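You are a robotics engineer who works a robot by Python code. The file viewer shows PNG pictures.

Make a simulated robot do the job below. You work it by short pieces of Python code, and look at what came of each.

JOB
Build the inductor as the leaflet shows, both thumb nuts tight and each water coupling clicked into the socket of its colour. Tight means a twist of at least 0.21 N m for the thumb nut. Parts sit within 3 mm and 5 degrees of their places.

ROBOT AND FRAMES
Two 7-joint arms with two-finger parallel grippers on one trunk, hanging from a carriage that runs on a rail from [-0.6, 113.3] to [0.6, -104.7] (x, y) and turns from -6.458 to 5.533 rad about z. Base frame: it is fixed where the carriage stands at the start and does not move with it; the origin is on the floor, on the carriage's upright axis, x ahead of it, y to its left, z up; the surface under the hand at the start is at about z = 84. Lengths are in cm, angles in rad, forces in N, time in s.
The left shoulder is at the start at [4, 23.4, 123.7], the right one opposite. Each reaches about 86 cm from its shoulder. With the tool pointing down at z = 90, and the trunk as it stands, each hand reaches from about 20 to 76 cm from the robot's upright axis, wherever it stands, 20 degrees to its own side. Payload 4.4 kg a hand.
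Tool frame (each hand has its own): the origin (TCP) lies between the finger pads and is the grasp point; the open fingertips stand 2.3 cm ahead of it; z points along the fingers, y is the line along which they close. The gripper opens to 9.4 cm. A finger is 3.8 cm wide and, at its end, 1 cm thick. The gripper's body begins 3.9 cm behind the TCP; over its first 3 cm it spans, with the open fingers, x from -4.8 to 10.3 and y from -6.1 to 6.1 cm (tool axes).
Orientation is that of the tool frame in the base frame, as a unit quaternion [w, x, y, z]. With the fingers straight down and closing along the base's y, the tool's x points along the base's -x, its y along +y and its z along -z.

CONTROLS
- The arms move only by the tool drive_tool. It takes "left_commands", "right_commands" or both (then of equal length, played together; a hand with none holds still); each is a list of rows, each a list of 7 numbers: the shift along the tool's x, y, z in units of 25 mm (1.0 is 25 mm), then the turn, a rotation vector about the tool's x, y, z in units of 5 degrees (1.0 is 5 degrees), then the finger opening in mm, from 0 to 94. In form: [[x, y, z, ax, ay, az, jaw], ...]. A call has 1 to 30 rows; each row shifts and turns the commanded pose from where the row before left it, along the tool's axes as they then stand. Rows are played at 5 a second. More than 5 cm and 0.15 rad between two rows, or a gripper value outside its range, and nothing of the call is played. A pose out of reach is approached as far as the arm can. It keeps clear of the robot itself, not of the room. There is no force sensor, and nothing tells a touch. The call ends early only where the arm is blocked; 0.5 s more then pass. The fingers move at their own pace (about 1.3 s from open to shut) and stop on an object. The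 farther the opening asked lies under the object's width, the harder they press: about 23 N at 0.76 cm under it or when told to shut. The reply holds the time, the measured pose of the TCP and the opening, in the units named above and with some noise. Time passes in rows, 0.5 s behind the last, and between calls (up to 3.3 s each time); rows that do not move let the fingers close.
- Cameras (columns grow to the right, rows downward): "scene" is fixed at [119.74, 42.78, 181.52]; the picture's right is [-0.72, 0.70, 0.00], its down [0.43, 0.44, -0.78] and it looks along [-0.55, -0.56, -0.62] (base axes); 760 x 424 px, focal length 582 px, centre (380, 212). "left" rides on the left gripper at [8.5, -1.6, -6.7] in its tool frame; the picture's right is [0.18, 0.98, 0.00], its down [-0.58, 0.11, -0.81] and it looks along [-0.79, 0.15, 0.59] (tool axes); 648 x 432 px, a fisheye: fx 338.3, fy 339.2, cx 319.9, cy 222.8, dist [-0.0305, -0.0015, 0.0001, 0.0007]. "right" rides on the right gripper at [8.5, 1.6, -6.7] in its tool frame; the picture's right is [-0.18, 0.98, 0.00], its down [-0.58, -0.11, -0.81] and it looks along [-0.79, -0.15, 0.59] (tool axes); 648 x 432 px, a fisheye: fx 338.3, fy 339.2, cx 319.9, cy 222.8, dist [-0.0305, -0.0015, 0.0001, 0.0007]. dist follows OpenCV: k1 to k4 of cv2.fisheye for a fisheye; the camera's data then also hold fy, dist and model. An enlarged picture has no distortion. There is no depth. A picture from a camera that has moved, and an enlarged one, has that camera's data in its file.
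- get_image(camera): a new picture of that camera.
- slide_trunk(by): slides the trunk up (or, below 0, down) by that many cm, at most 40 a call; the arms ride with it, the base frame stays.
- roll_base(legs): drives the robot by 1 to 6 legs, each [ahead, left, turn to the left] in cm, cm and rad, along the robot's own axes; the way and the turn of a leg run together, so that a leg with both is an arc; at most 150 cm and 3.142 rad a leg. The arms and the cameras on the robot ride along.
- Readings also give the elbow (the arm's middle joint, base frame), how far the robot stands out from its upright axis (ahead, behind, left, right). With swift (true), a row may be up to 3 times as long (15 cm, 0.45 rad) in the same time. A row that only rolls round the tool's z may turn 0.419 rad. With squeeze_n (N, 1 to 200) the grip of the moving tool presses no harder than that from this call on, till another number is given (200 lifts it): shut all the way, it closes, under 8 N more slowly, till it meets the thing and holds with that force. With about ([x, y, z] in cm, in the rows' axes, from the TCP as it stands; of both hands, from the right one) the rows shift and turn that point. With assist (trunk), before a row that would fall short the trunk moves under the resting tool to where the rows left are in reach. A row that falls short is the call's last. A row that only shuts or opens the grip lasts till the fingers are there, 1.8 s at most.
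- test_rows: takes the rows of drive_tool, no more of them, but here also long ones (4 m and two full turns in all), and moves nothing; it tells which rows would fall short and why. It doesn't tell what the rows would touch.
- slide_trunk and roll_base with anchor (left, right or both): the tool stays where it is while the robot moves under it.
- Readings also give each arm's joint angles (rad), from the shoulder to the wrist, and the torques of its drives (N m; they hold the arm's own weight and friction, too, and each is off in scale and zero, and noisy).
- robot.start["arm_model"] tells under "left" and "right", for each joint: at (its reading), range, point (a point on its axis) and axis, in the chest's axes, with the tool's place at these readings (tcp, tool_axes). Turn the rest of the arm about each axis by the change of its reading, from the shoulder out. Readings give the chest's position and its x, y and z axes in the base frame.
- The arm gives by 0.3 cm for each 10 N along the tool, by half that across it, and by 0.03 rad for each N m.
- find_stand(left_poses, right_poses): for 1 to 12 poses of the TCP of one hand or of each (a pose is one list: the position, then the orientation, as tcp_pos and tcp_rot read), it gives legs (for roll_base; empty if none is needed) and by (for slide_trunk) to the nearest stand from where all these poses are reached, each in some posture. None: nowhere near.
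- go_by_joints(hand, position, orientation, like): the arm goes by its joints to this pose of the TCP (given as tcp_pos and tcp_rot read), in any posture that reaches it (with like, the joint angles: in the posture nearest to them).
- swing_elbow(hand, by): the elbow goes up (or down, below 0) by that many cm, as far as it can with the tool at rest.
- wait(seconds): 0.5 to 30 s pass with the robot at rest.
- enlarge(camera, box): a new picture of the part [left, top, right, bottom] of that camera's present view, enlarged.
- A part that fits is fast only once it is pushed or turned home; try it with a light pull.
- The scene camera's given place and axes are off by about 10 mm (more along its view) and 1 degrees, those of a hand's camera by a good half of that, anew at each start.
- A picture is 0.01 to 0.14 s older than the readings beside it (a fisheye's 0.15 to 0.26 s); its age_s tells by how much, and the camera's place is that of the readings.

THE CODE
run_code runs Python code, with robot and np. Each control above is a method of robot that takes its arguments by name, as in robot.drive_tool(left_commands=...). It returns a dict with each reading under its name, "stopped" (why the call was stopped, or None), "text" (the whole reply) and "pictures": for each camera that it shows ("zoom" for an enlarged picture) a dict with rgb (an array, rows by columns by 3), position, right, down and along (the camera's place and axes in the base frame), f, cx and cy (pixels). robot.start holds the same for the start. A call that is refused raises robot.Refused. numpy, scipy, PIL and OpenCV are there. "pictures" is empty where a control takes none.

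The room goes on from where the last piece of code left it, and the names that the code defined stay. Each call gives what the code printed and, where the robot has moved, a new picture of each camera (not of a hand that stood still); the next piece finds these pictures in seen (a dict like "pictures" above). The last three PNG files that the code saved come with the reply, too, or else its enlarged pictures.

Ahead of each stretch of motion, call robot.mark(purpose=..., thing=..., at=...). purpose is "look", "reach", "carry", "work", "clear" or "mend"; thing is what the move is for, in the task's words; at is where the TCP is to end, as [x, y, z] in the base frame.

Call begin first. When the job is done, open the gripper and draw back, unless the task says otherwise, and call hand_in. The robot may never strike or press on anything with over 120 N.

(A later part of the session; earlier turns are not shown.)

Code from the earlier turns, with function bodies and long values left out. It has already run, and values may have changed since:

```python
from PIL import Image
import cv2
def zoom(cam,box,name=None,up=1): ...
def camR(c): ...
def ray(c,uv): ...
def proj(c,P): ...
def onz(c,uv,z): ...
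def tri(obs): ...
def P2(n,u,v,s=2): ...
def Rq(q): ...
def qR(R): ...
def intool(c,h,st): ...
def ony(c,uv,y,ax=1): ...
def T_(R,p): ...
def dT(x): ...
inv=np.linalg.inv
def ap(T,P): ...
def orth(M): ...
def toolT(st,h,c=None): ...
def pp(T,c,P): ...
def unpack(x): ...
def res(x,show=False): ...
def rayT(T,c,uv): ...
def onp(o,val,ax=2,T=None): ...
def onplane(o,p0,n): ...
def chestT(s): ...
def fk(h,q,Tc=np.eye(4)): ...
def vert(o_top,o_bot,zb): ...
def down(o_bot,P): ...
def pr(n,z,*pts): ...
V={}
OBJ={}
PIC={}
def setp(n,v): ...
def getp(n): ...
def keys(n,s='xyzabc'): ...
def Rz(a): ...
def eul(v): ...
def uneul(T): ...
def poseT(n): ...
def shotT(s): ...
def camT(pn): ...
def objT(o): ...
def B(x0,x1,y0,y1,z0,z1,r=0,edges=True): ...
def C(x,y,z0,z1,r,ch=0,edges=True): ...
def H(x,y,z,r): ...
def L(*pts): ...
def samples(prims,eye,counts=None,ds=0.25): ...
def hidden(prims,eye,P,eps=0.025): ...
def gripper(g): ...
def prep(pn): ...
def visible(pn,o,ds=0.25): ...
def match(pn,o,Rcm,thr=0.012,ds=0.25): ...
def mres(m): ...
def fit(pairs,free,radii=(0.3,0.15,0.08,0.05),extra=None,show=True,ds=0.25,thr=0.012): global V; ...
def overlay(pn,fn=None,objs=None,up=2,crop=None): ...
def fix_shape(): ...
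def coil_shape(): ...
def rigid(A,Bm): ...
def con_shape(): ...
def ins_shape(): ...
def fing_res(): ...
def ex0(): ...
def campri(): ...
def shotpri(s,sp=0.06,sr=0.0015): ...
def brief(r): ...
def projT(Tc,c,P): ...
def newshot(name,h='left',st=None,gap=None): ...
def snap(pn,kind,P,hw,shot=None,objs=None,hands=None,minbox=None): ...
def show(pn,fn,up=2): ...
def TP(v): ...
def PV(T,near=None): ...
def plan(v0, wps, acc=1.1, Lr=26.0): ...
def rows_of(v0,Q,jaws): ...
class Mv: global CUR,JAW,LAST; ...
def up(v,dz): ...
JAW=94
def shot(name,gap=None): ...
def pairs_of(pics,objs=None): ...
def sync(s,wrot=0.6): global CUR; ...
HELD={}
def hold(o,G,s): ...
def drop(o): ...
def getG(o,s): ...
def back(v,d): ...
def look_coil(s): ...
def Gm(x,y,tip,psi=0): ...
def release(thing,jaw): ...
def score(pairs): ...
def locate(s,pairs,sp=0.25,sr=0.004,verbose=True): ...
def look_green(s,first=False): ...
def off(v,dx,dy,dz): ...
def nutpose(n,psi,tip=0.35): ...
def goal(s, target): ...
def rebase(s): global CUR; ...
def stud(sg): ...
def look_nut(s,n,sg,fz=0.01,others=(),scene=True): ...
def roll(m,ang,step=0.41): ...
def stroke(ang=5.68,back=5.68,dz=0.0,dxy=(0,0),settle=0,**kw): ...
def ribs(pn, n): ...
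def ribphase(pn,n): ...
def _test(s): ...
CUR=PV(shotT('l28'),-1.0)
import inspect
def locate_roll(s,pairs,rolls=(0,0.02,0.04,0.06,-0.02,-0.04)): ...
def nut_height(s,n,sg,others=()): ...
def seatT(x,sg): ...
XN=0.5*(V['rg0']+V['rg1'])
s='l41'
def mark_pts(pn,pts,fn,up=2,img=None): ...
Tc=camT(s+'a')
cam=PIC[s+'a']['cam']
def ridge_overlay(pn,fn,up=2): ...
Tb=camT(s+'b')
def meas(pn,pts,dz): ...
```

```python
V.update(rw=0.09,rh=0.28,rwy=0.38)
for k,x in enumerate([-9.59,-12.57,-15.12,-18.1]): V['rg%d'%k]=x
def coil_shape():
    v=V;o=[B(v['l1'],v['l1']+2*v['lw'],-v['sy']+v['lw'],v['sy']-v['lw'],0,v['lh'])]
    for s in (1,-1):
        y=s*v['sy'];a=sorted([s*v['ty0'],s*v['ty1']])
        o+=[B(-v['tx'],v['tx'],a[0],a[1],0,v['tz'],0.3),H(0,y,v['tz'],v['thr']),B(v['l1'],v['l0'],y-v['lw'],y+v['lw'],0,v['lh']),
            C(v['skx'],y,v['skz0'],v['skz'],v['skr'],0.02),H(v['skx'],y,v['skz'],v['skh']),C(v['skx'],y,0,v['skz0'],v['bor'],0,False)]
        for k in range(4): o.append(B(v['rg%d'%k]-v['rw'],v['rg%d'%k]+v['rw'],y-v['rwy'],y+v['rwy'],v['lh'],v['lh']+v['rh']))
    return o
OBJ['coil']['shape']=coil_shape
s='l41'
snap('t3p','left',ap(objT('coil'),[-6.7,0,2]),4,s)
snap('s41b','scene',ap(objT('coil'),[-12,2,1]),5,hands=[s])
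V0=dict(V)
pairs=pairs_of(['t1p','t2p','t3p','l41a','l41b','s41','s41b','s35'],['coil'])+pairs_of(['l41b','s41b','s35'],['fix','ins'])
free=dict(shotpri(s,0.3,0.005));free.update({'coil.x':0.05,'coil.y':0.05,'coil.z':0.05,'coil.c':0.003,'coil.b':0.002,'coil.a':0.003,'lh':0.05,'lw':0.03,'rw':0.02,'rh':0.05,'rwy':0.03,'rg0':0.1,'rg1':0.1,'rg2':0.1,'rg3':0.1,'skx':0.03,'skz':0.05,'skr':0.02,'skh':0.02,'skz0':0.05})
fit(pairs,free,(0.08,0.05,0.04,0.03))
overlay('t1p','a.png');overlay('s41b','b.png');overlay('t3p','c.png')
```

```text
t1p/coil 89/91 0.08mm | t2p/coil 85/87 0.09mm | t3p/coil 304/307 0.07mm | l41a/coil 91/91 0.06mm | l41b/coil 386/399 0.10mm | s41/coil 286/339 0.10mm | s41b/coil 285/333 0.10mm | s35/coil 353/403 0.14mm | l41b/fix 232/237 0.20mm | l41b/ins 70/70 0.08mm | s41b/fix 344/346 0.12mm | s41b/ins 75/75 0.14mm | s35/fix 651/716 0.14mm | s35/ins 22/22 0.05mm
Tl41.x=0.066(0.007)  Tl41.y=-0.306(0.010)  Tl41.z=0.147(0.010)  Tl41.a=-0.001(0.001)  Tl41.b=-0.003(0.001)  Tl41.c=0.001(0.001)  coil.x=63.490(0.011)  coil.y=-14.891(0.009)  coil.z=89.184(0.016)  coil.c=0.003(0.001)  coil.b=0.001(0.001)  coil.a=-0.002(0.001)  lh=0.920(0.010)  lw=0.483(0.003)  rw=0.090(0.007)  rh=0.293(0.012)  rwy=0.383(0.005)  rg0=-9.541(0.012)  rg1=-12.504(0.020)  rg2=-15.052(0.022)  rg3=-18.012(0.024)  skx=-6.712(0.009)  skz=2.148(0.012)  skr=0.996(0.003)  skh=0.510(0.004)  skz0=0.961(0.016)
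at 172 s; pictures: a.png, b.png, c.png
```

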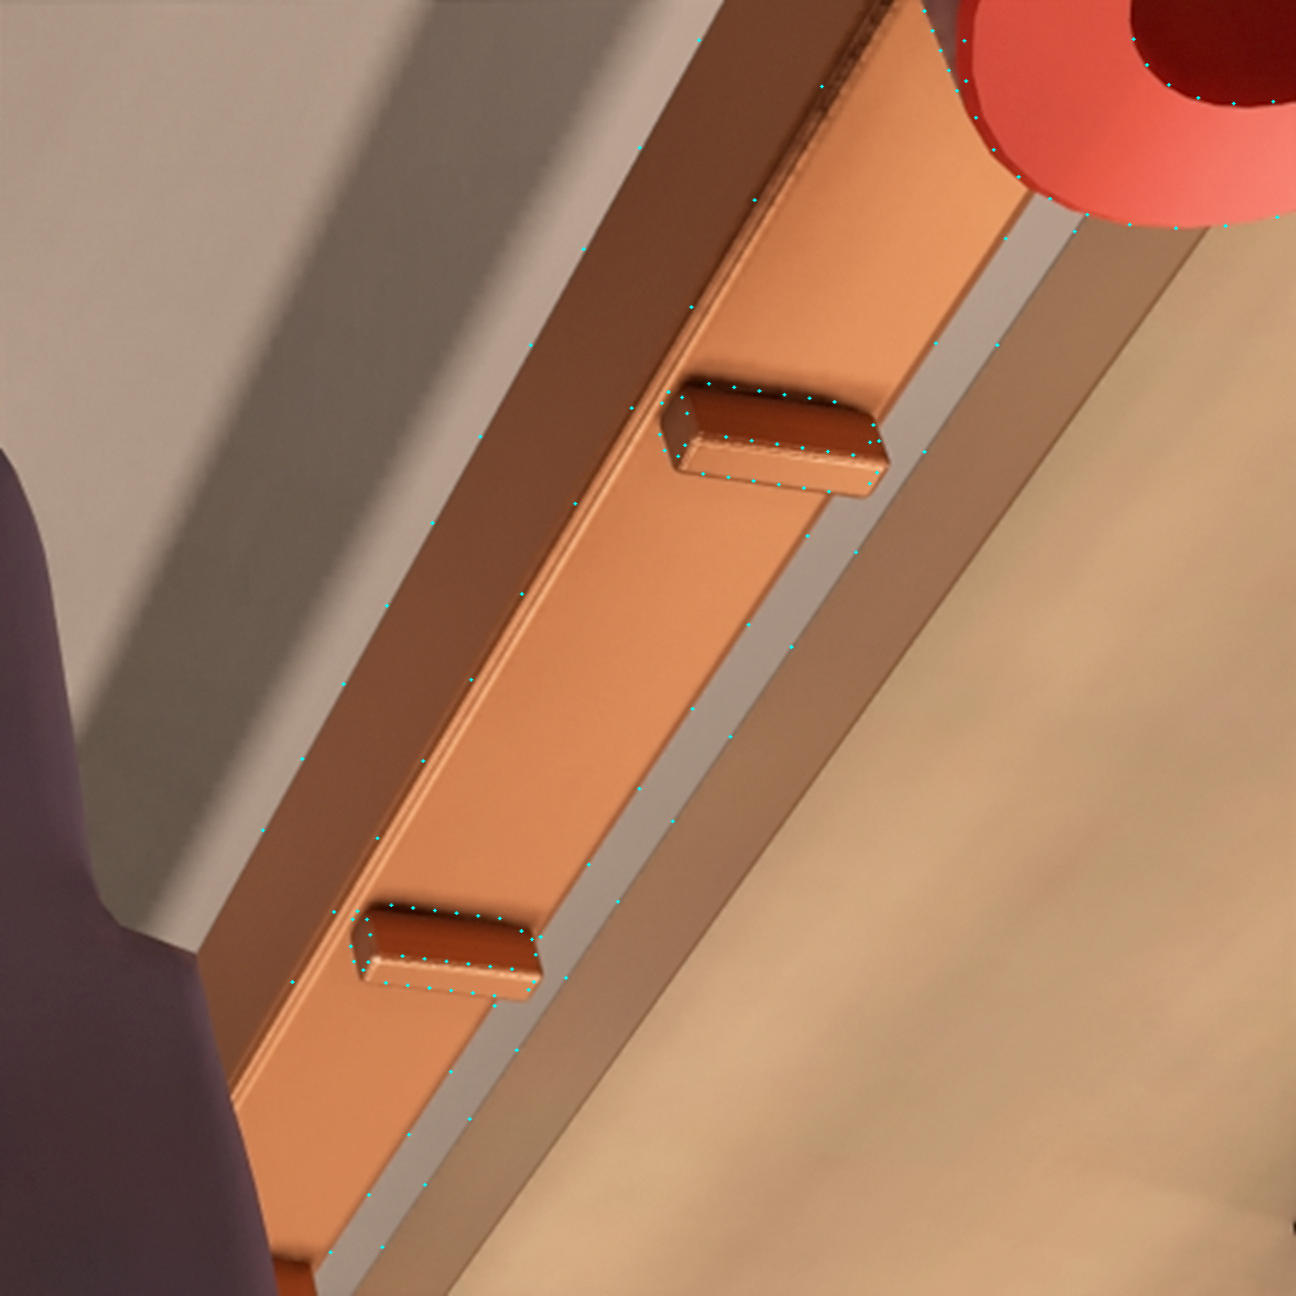

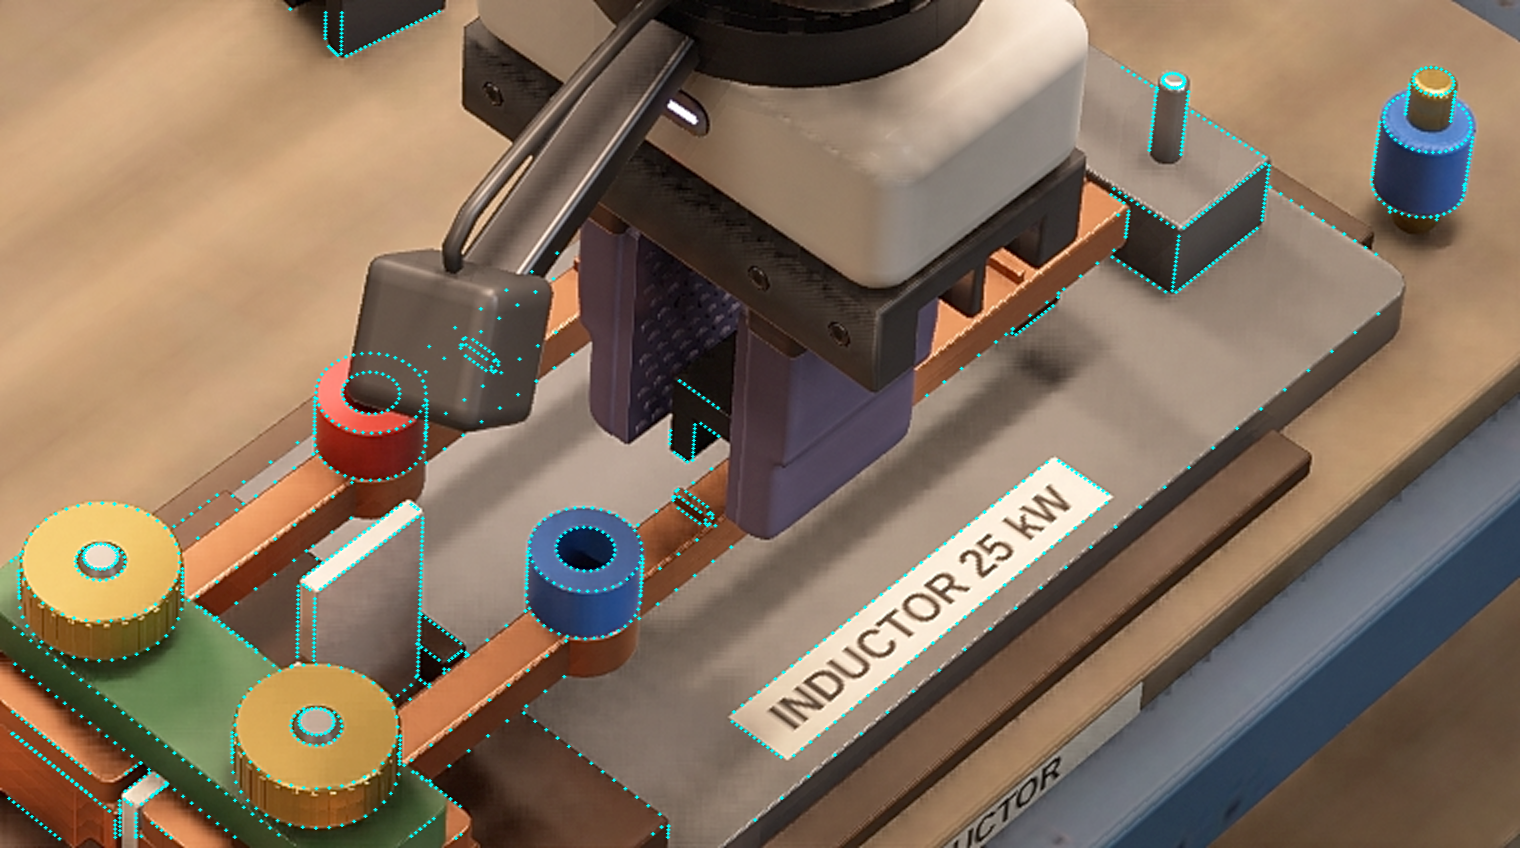

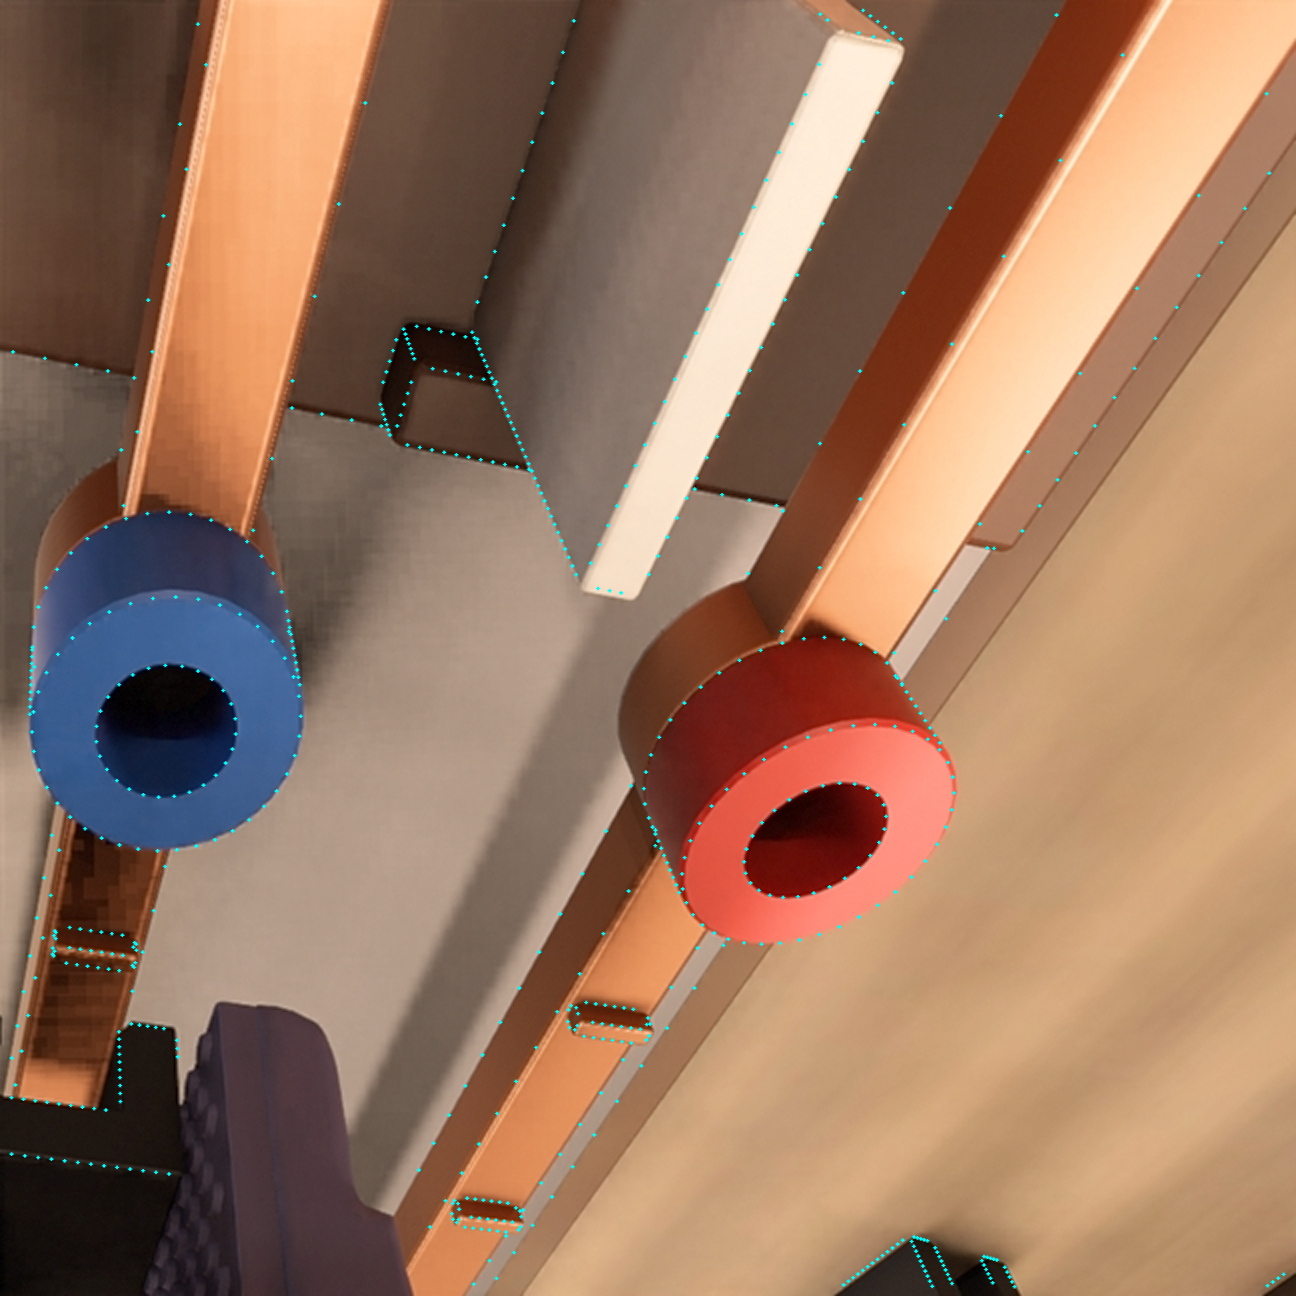

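```python
XN=0.5*(V['rg0']+V['rg1']);XF=0.5*(V['rg2']+V['rg3'])
def lower_con(o,s,x,sg,press=0.03):
    d=objT(o)[:3,3]-seatT(x,sg)[:3,3];print('offset',d);rebase(s)
    p=off(CUR,-d[0],-d[1],-d[2]-press)
    return Mv(CUR,JAW).go([(up(p,1.3),0.6,0.25),(p,0.5)],acc=0.6).grip(0,2).test().run()
def look_con(o,s,x,sg,fz=0.02,fx=0.05):
    shot(s);HELD['s']=s;c=seatT(x,sg)[:3,3];h=objT(o)[2,3]-c[2]
    snap(s+'a','left',c+[1,0,1+h/2],3,s);snap(s+'b','left',c+[0,-sg,0],9,s);snap('s'+s,'scene',c+[0,0,2],5,hands=[s])
    locate(s,pairs_of([s+'b'],['fix','coil','ins'])+pairs_of([s+'a'],['coil']),verbose=False)
    fit([(s+'a',o),(s+'b',o),('s'+s,o)],{o+'.x':fx,o+'.y':0.05,o+'.z':fz,o+'.c':0.02,o+'.b':0.01,o+'.a':0.005},(0.15,0.08,0.04))
    print('part vs seat',uneul(inv(seatT(x,sg))@objT(o)))
    overlay(s+'a','a.png');overlay('s'+s,'b.png')
lower_con('c3','l41',XN,1)
look_con('c3','l42',XN,1,fz=0.05)
```

```text
offset [-0.037  0.29   2.015]
7 rows: every row is in reach
t 173.6 rows 7 stopped None | aim [ 52.963 -12.313  91.934   0.      0.     -3.14 ] read-aim [ 0.067  0.103  0.096  0.004 -0.004 -0.008] gap 2.16
   q [0.206, 1.489, -0.812, 2.117, 1.157, -1.108, -1.73] tau [7.57, 22.44, 11.56, 3.06, -0.03, -0.06, -0.01] elbow [45.84, 15.31, 123.97] chest z 128.68
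shot l42 cam-derived minus aim [ 0.064 -0.038  0.29   0.003 -0.001 -0.005] age 0.176
score 0.78 tool-aim [ 0.03   0.003  0.053  0.007 -0.004 -0.004]
l42a/c3 31/31 0.08mm | l42b/c3 31/31 0.07mm | sl42/c3 7/7 0.18mm
c3.x=0.493(0.033)  c3.y=-0.010(0.021)  c3.z=-3.031(0.029)  c3.c=3.139(0.013)  c3.b=-0.003(0.007)  c3.a=-0.000(0.005)
part vs seat [ 0.029  0.007  0.018 -0.004  0.    -0.009]
at 174 s; pictures: scene, left, a.png, b.png
```

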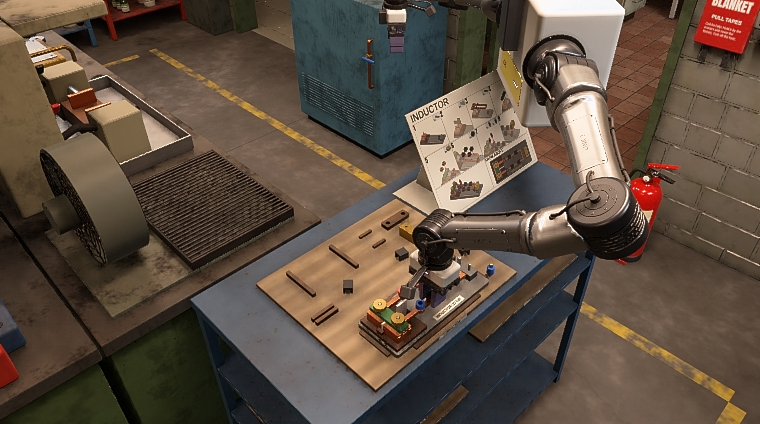

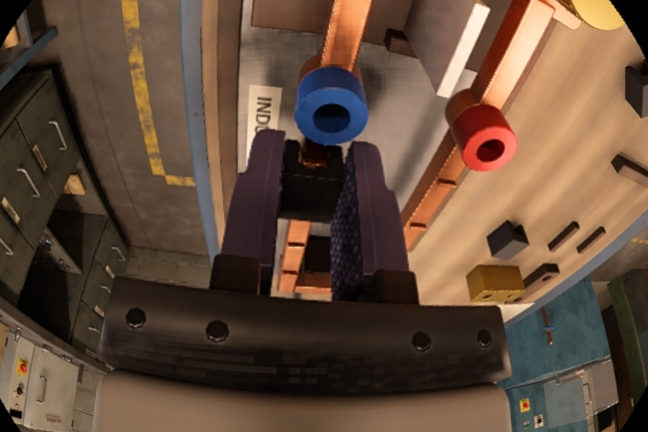

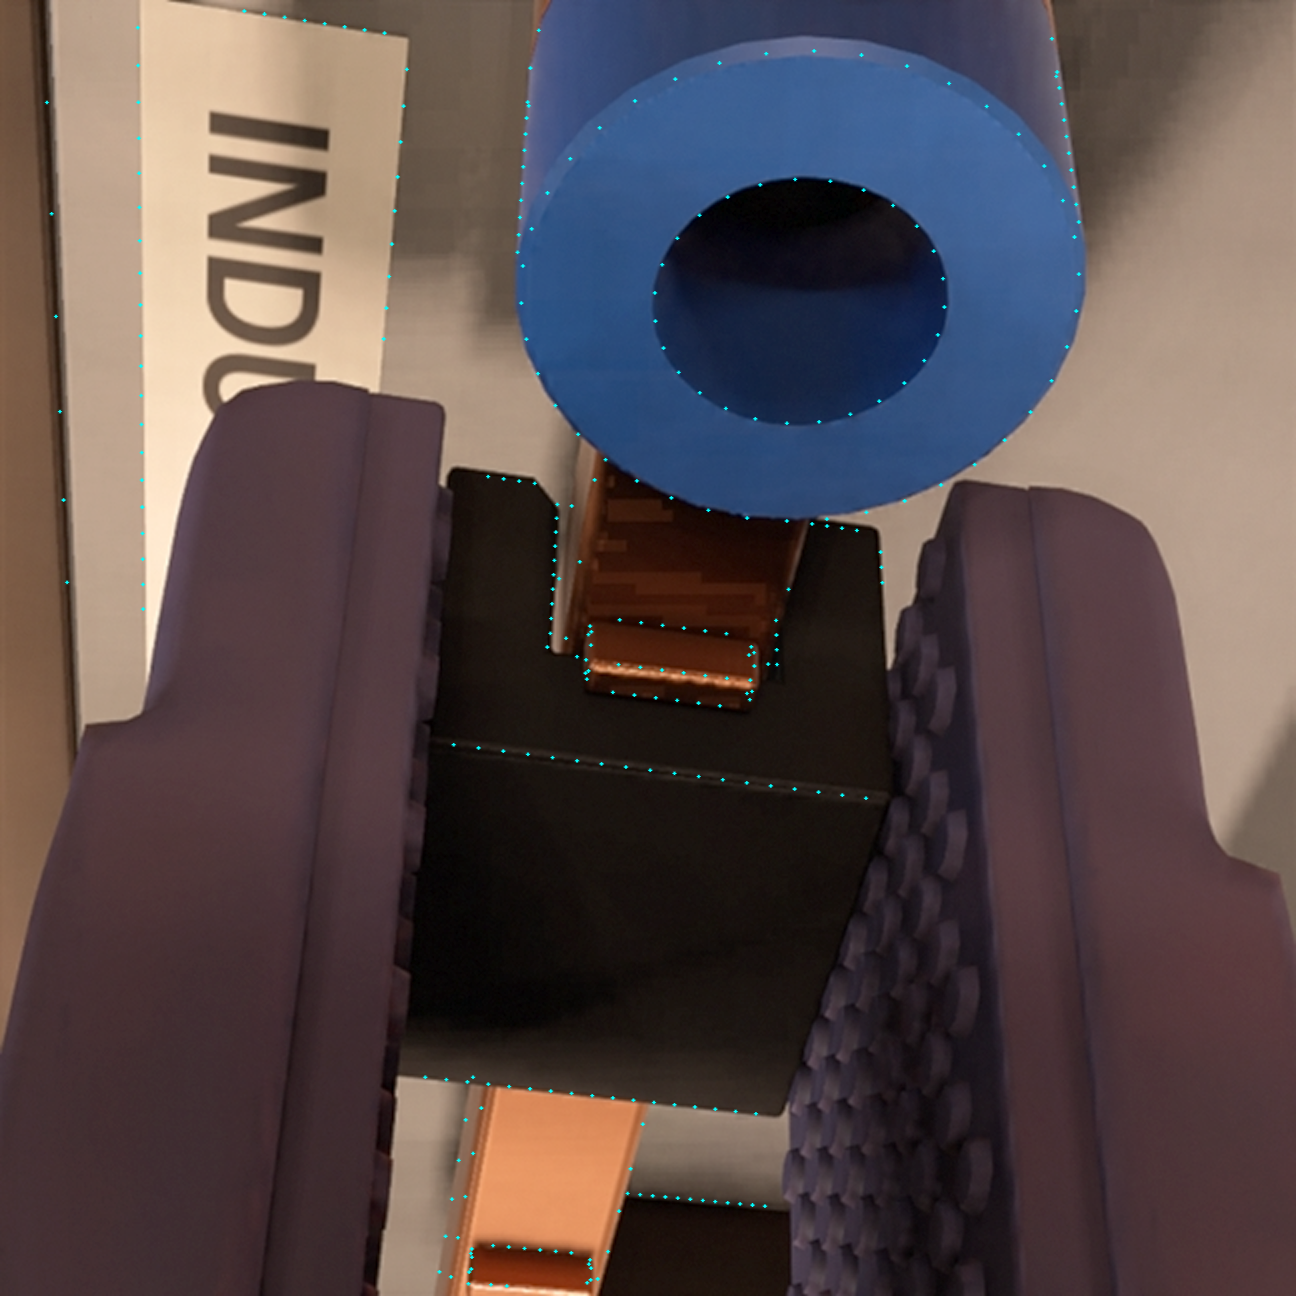

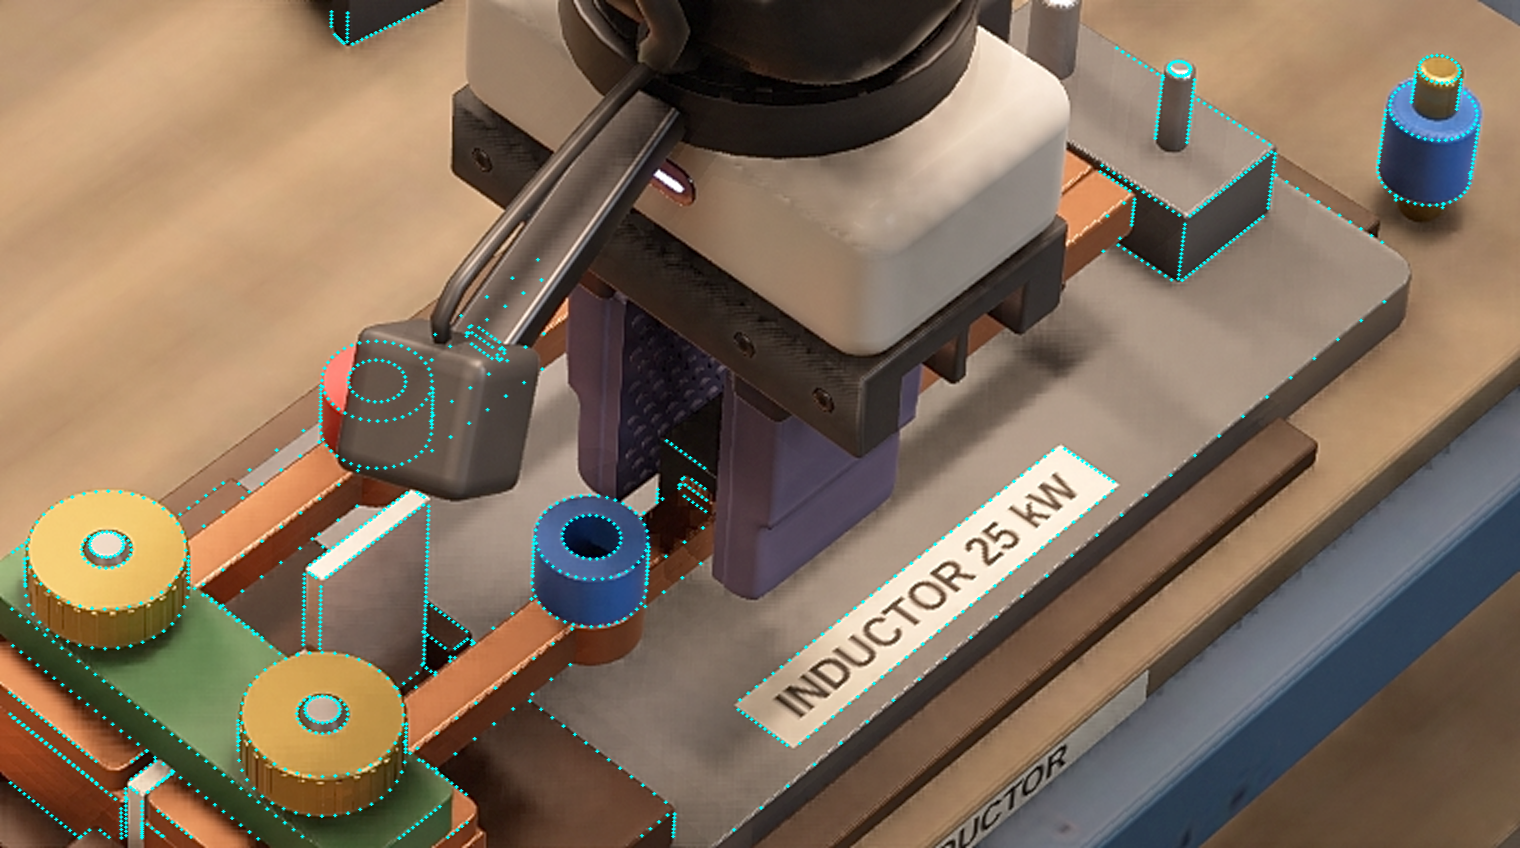

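```python
def reach_con(o,s,refs,psi_near,lift=4.0,over=6.5,dx=0.0):
    g=PV(objT(o)@Gm(dx,0,0.65,np.pi),psi_near);print(g)
    robot.mark(purpose='reach',thing='concentrator',at=[float(x) for x in g[:3]])
    Mv(CUR,JAW).go([(up(CUR,lift),2.5,2.0),(up(g,over),4.3,3.2),(g,1.5)],jaw=34,jseg=1).grip(34,2).test().run()
    look_grasp(o,s,refs)
def look_grasp(o,s,refs):
    shot(s);c=objT(o)[:3,3];a=-shotT(s)[:3,0]
    snap(s+'a','left',c+[0,0,1],3,s);snap(s+'b','left',c+3*a,10,s);snap('s'+s,'scene',c+[0,0,2],5,hands=[s])
    locate(s,pairs_of([s+'b'],list(refs)+[o])+pairs_of([s+'a'],[o]))
    print('tool in part',PV(getG(o,s),np.pi))
    overlay(s+'b','a.png');overlay('s'+s,'b.png')
drop('c3')
release('concentrator',30)
reach_con('c2','l43',['rail','rail2','t1','t2','holder','c1'],-2.3)
```

```text
t 174.6 rows 1 stopped None | aim [ 52.963 -12.313  91.934   0.      0.     -3.14 ] read-aim [ 0.047  0.083  0.096 -0.002  0.004 -0.006] gap 2.94
   q [0.206, 1.487, -0.812, 2.121, 1.147, -1.117, -1.723] tau [7.71, 21.53, 11.3, 2.88, 0.14, -0.16, 0.01] elbow [46.05, 15.44, 123.54] chest z 128.68
[ 61.216 -30.317  88.105   0.      0.     -2.334]
18 rows: every row is in reach
t 178.3 rows 18 stopped None | aim [ 61.216 -30.317  88.105   0.      0.     -2.334] read-aim [ 0.004 -0.103  0.345 -0.006  0.    -0.009] gap 3.36
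   q [0.562, 0.853, -0.775, 1.616, 0.981, -1.534, -1.094] tau [16.24, 14.17, 12.49, 5.4, 0.05, -0.27, -0.06] elbow [48.31, -0.65, 107.69] chest z 128.68
shot l43 cam-derived minus aim [-0.    -0.181  0.317 -0.006 -0.    -0.005] age 0.191
l43b/rail 69/69 0.36mm | l43b/rail2 99/100 0.16mm | l43b/c1 57/57 0.12mm | l43b/c2 87/87 0.11mm | l43a/c2 87/87 0.08mm
Tl43.x=-0.183(0.009)  Tl43.y=0.123(0.006)  Tl43.z=-0.033(0.011)  Tl43.a=0.004(0.002)  Tl43.b=-0.001(0.002)  Tl43.c=0.002(0.001)
score 0.79 tool-aim [-0.038 -0.217  0.032 -0.01  -0.001 -0.007]
tool in part [-0.184 -0.123  2.982 -0.01  -0.001  3.134]
at 178 s; pictures: scene, left, a.png, b.png
```

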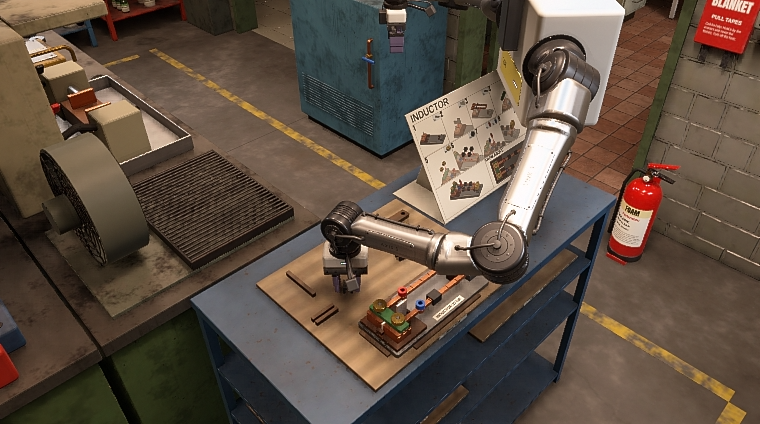

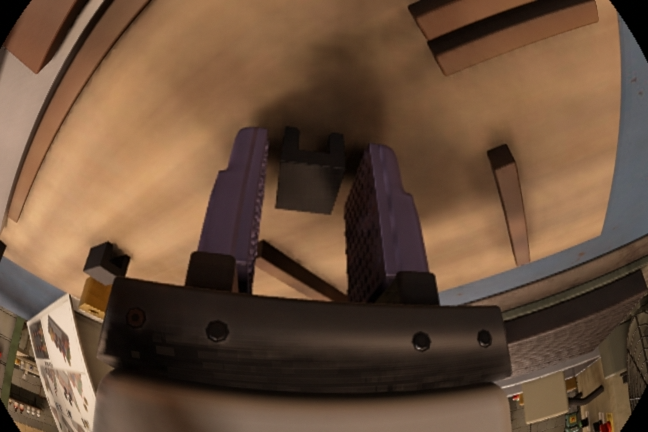

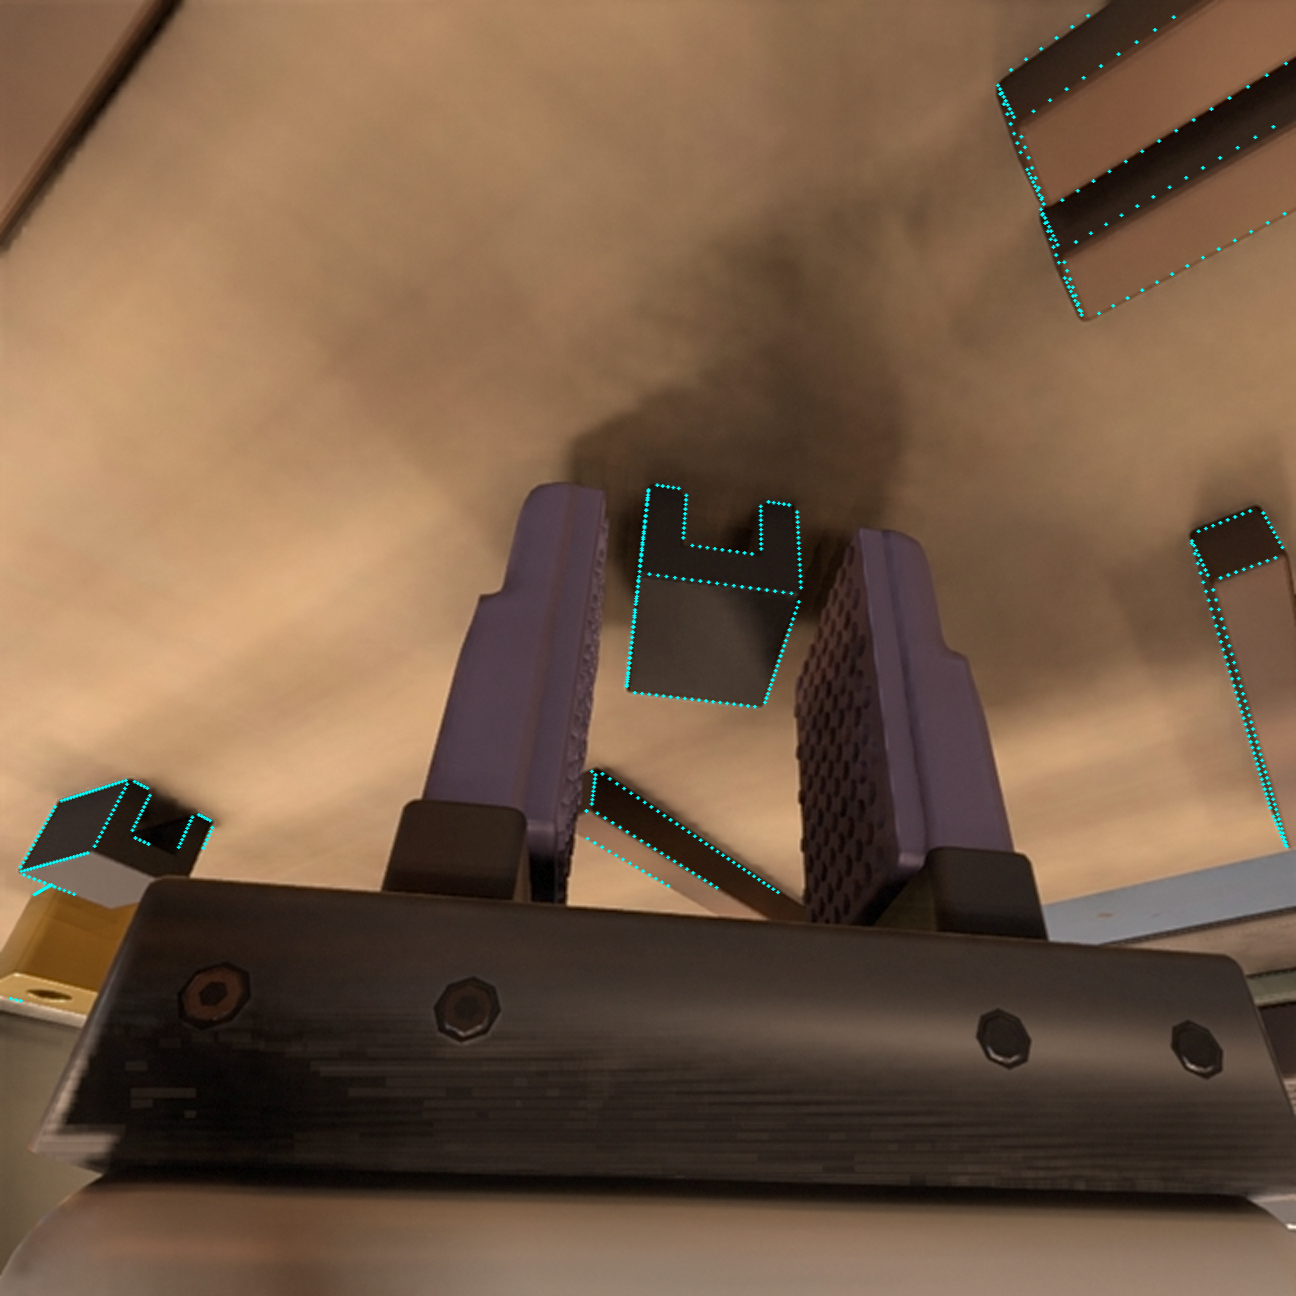

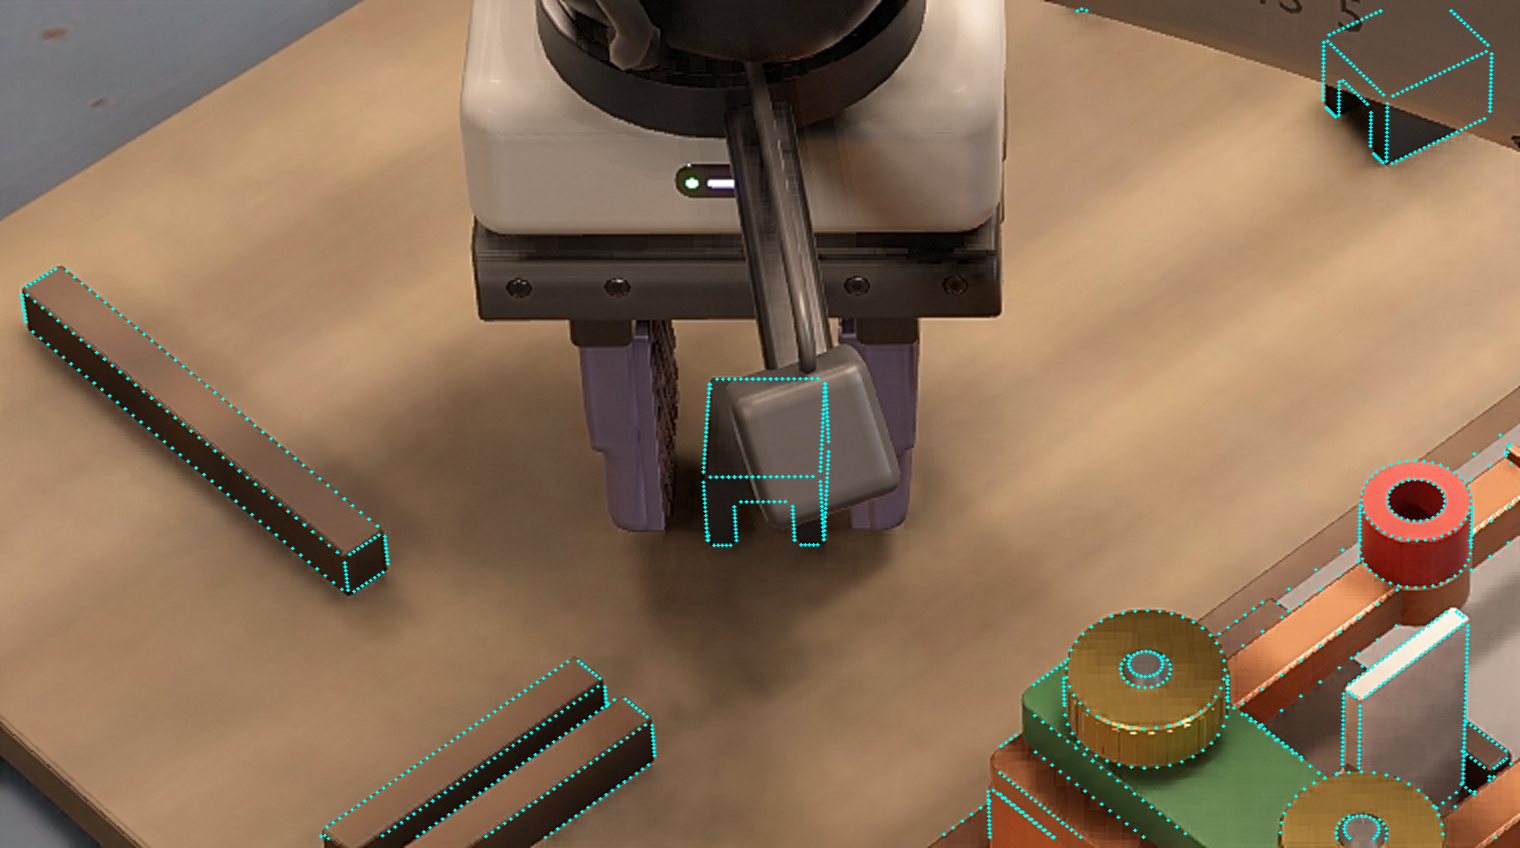

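```python
def carry_con(o,s0,s,x,sg,lift=8.5,bias=(0,0,0)):
    gv=PV(getG(o,s0),np.pi);G=TP([gv[0],0,gv[2],gv[3],gv[4],np.pi])
    rebase(s0)
    p=PV(seatT(x,sg)@G,-3.1);p[3:5]=0;p=off(p,*bias);print(p)
    Mv(CUR,JAW).grip(0).run()
    robot.mark(purpose='carry',thing='concentrator',at=[float(x_) for x_ in p[:3]])
    Mv(CUR,JAW).go([(up(CUR,lift),3,4.0),(up(p,5.2),4.3,1.7),(up(p,2.2),1.2)]).grip(0,2).test().run()
    shot(s);hold(o,G,s);look_con(o,s,x,sg,fz=0.03,fx=0.08)
carry_con('c2','l43','l44',XN,-1,bias=(0,-0.12,0.05))
```

```text
[ 52.295 -17.646  91.985   0.      0.     -3.138]
t 179.9 rows 1 stopped None | aim [ 61.178 -30.534  88.137   0.      0.     -2.334] read-aim [ 0.042  0.124  0.313 -0.006  0.    -0.009] gap 2.14
   q [0.562, 0.853, -0.775, 1.616, 0.981, -1.534, -1.094] tau [15.77, 13.54, 11.89, 4.77, 0.04, -0.2, 0.04] elbow [48.31, -0.65, 107.69] chest z 128.68
17 rows: every row is in reach
t 183.4 rows 17 stopped None | aim [ 52.295 -17.646  94.185   0.      0.     -3.138] read-aim [ 0.005  0.216  0.035  0.002 -0.002  0.001] gap 2.14
   q [0.307, 1.358, -0.766, 2.155, 1.143, -1.321, -1.658] tau [9.09, 20.95, 11.93, 3.74, -0.05, -0.03, 0.03] elbow [46.54, 13.58, 119.83] chest z 128.68
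shot l44 cam-derived minus aim [-0.065  0.291  0.181  0.003 -0.003  0.001] age 0.174
shot l44 cam-derived minus aim [-0.065  0.291  0.181  0.003 -0.003  0.001] age 0.174
score 0.80 tool-aim [-0.017  0.242  0.053  0.002 -0.005  0.001]
l44a/c2 30/30 0.08mm | l44b/c2 36/36 0.07mm | sl44/c2 15/20 0.14mm
c2.x=-0.177(0.029)  c2.y=-0.009(0.021)  c2.z=-2.993(0.026)  c2.c=-3.139(0.013)  c2.b=-0.008(0.007)  c2.a=-0.010(0.005)
part vs seat [-0.037  0.126  2.292 -0.009 -0.004  0.003]
at 183 s; pictures: scene, left, a.png, b.png
```

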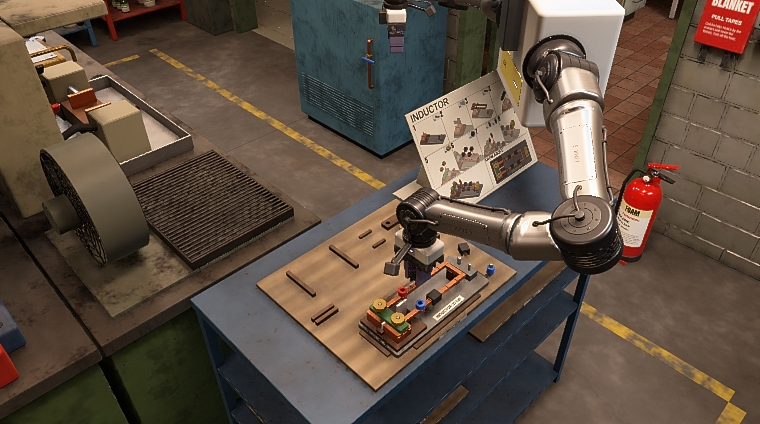

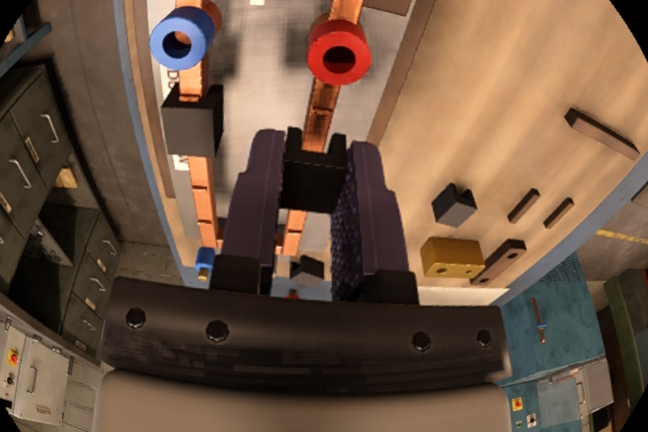

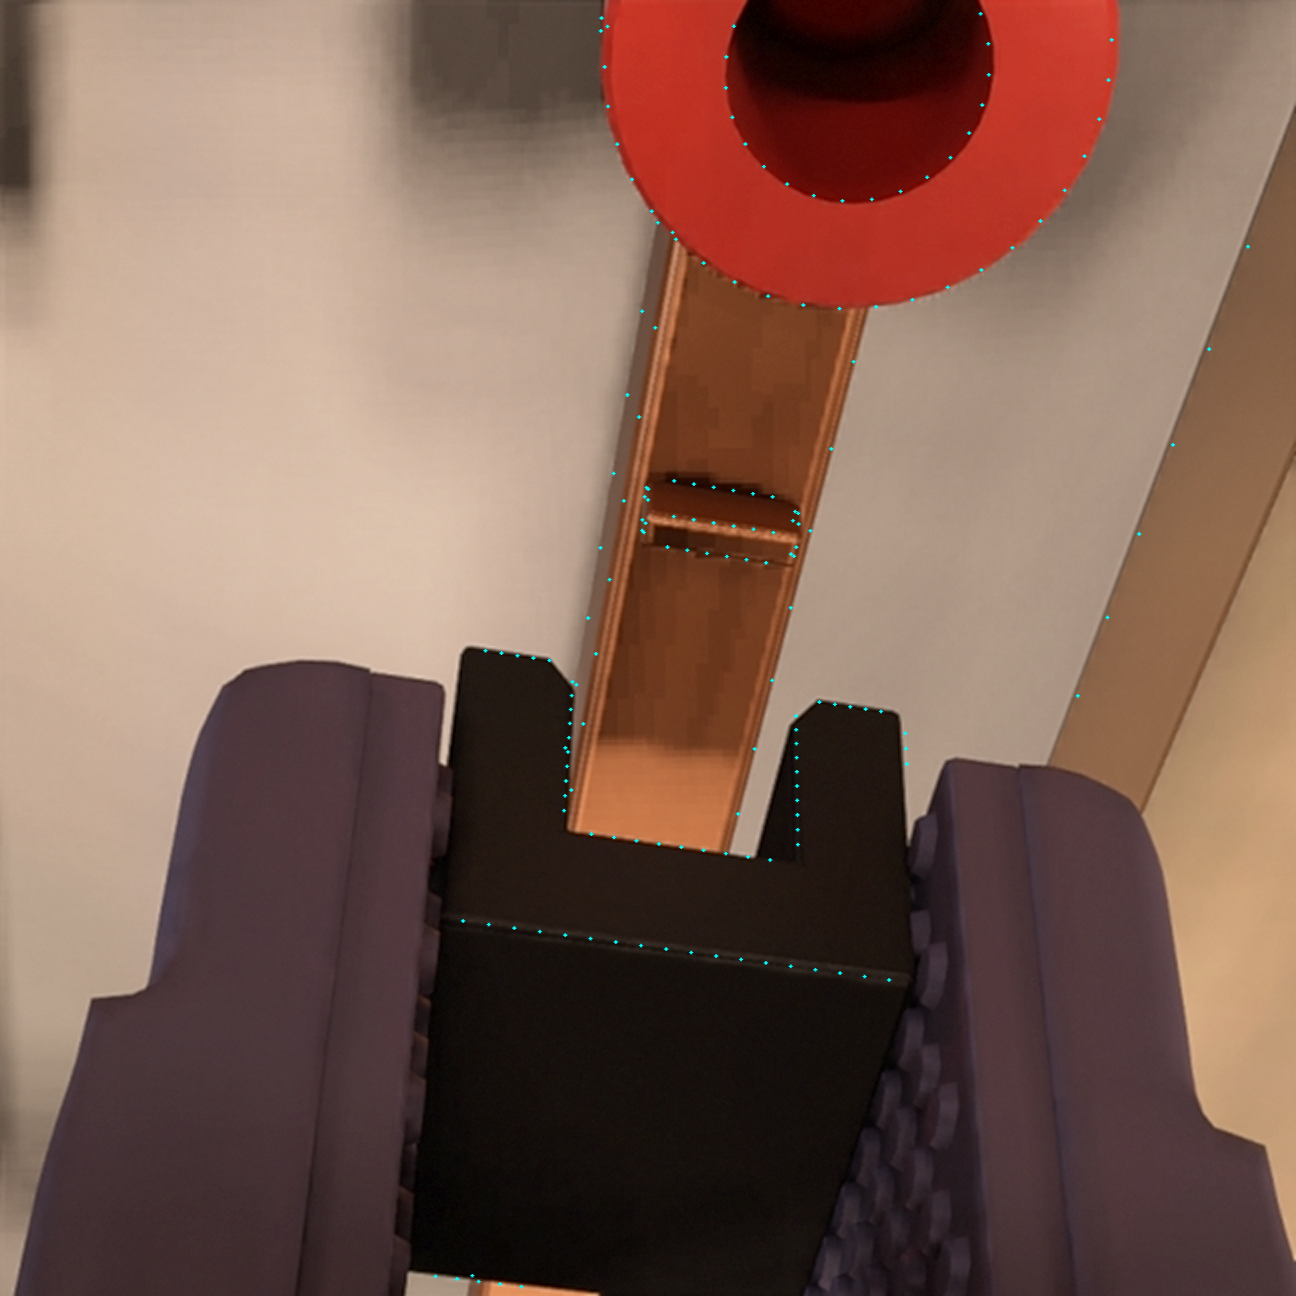

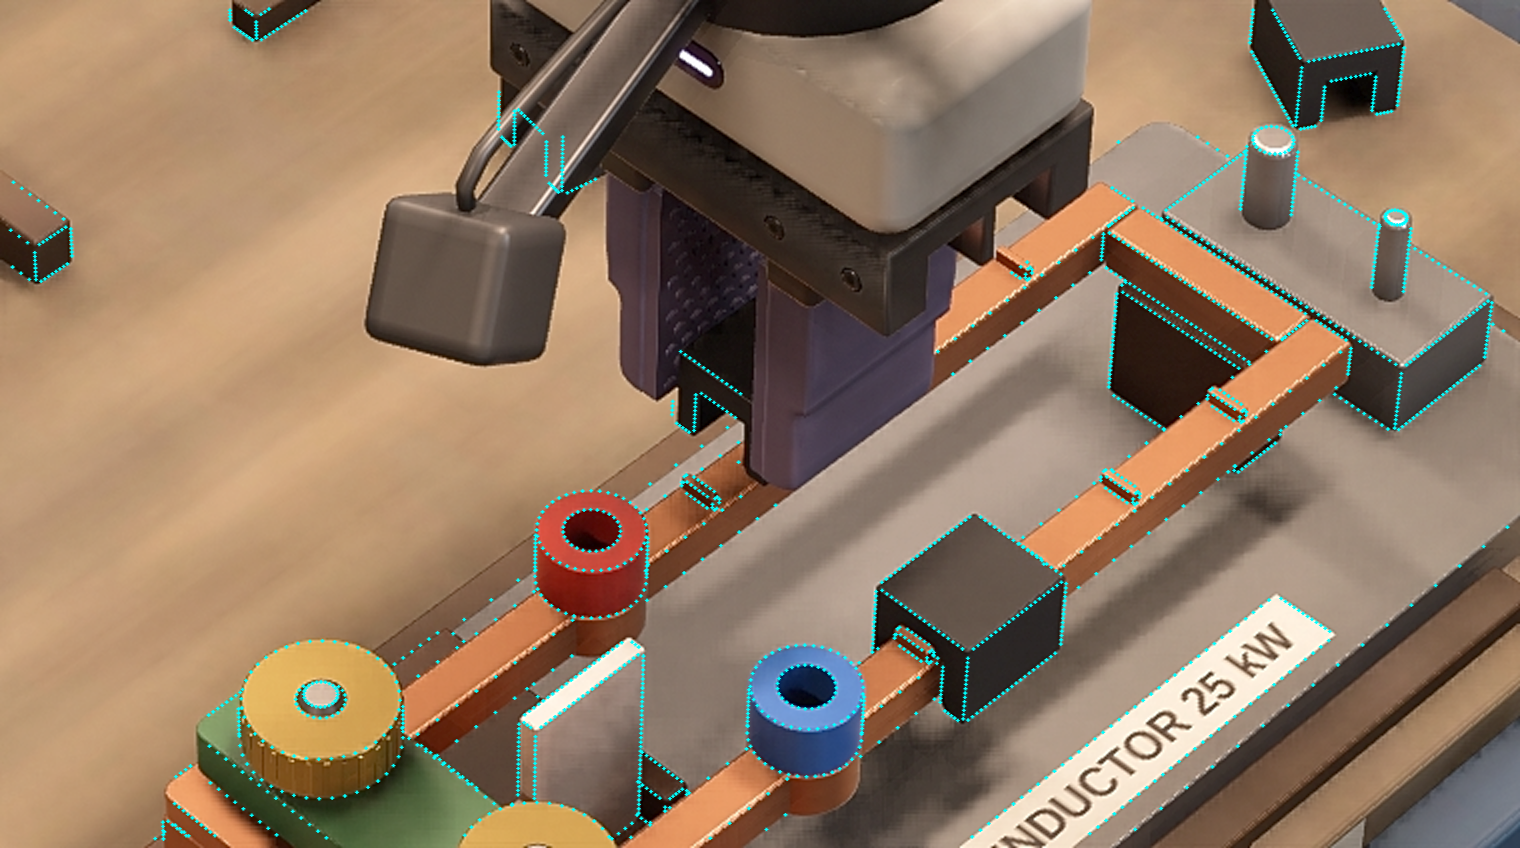

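```python
lower_con('c2','l44',XN,-1,press=0.05)
look_con('c2','l45',XN,-1,fz=0.05)
```

```text
offset [-0.035  0.131  2.291]
8 rows: every row is in reach
t 185.1 rows 8 stopped None | aim [ 52.313 -17.536  91.897   0.      0.     -3.138] read-aim [ 0.207  0.086  0.233  0.002  0.002 -0.001] gap 2.14
   q [0.291, 1.319, -0.785, 2.114, 1.1, -1.302, -1.667] tau [7.54, 18.17, 9.42, 2.97, -0.13, 0.23, -0.05] elbow [46.66, 13.17, 118.44] chest z 128.69
shot l45 cam-derived minus aim [ 0.147 -0.008  0.388  0.     0.001  0.   ] age 0.18
score 0.79 tool-aim [ 0.1   -0.001  0.132  0.001 -0.003  0.001]
l45a/c2 30/30 0.03mm | l45b/c2 30/30 0.15mm | sl45/c2 11/11 0.34mm
c2.x=-0.176(0.031)  c2.y=-0.005(0.022)  c2.z=-3.007(0.030)  c2.c=-3.137(0.013)  c2.b=-0.011(0.007)  c2.a=-0.009(0.005)
part vs seat [ 0.106 -0.002  0.069 -0.008 -0.009  0.005]
at 185 s; pictures: scene, left, a.png, b.png
```

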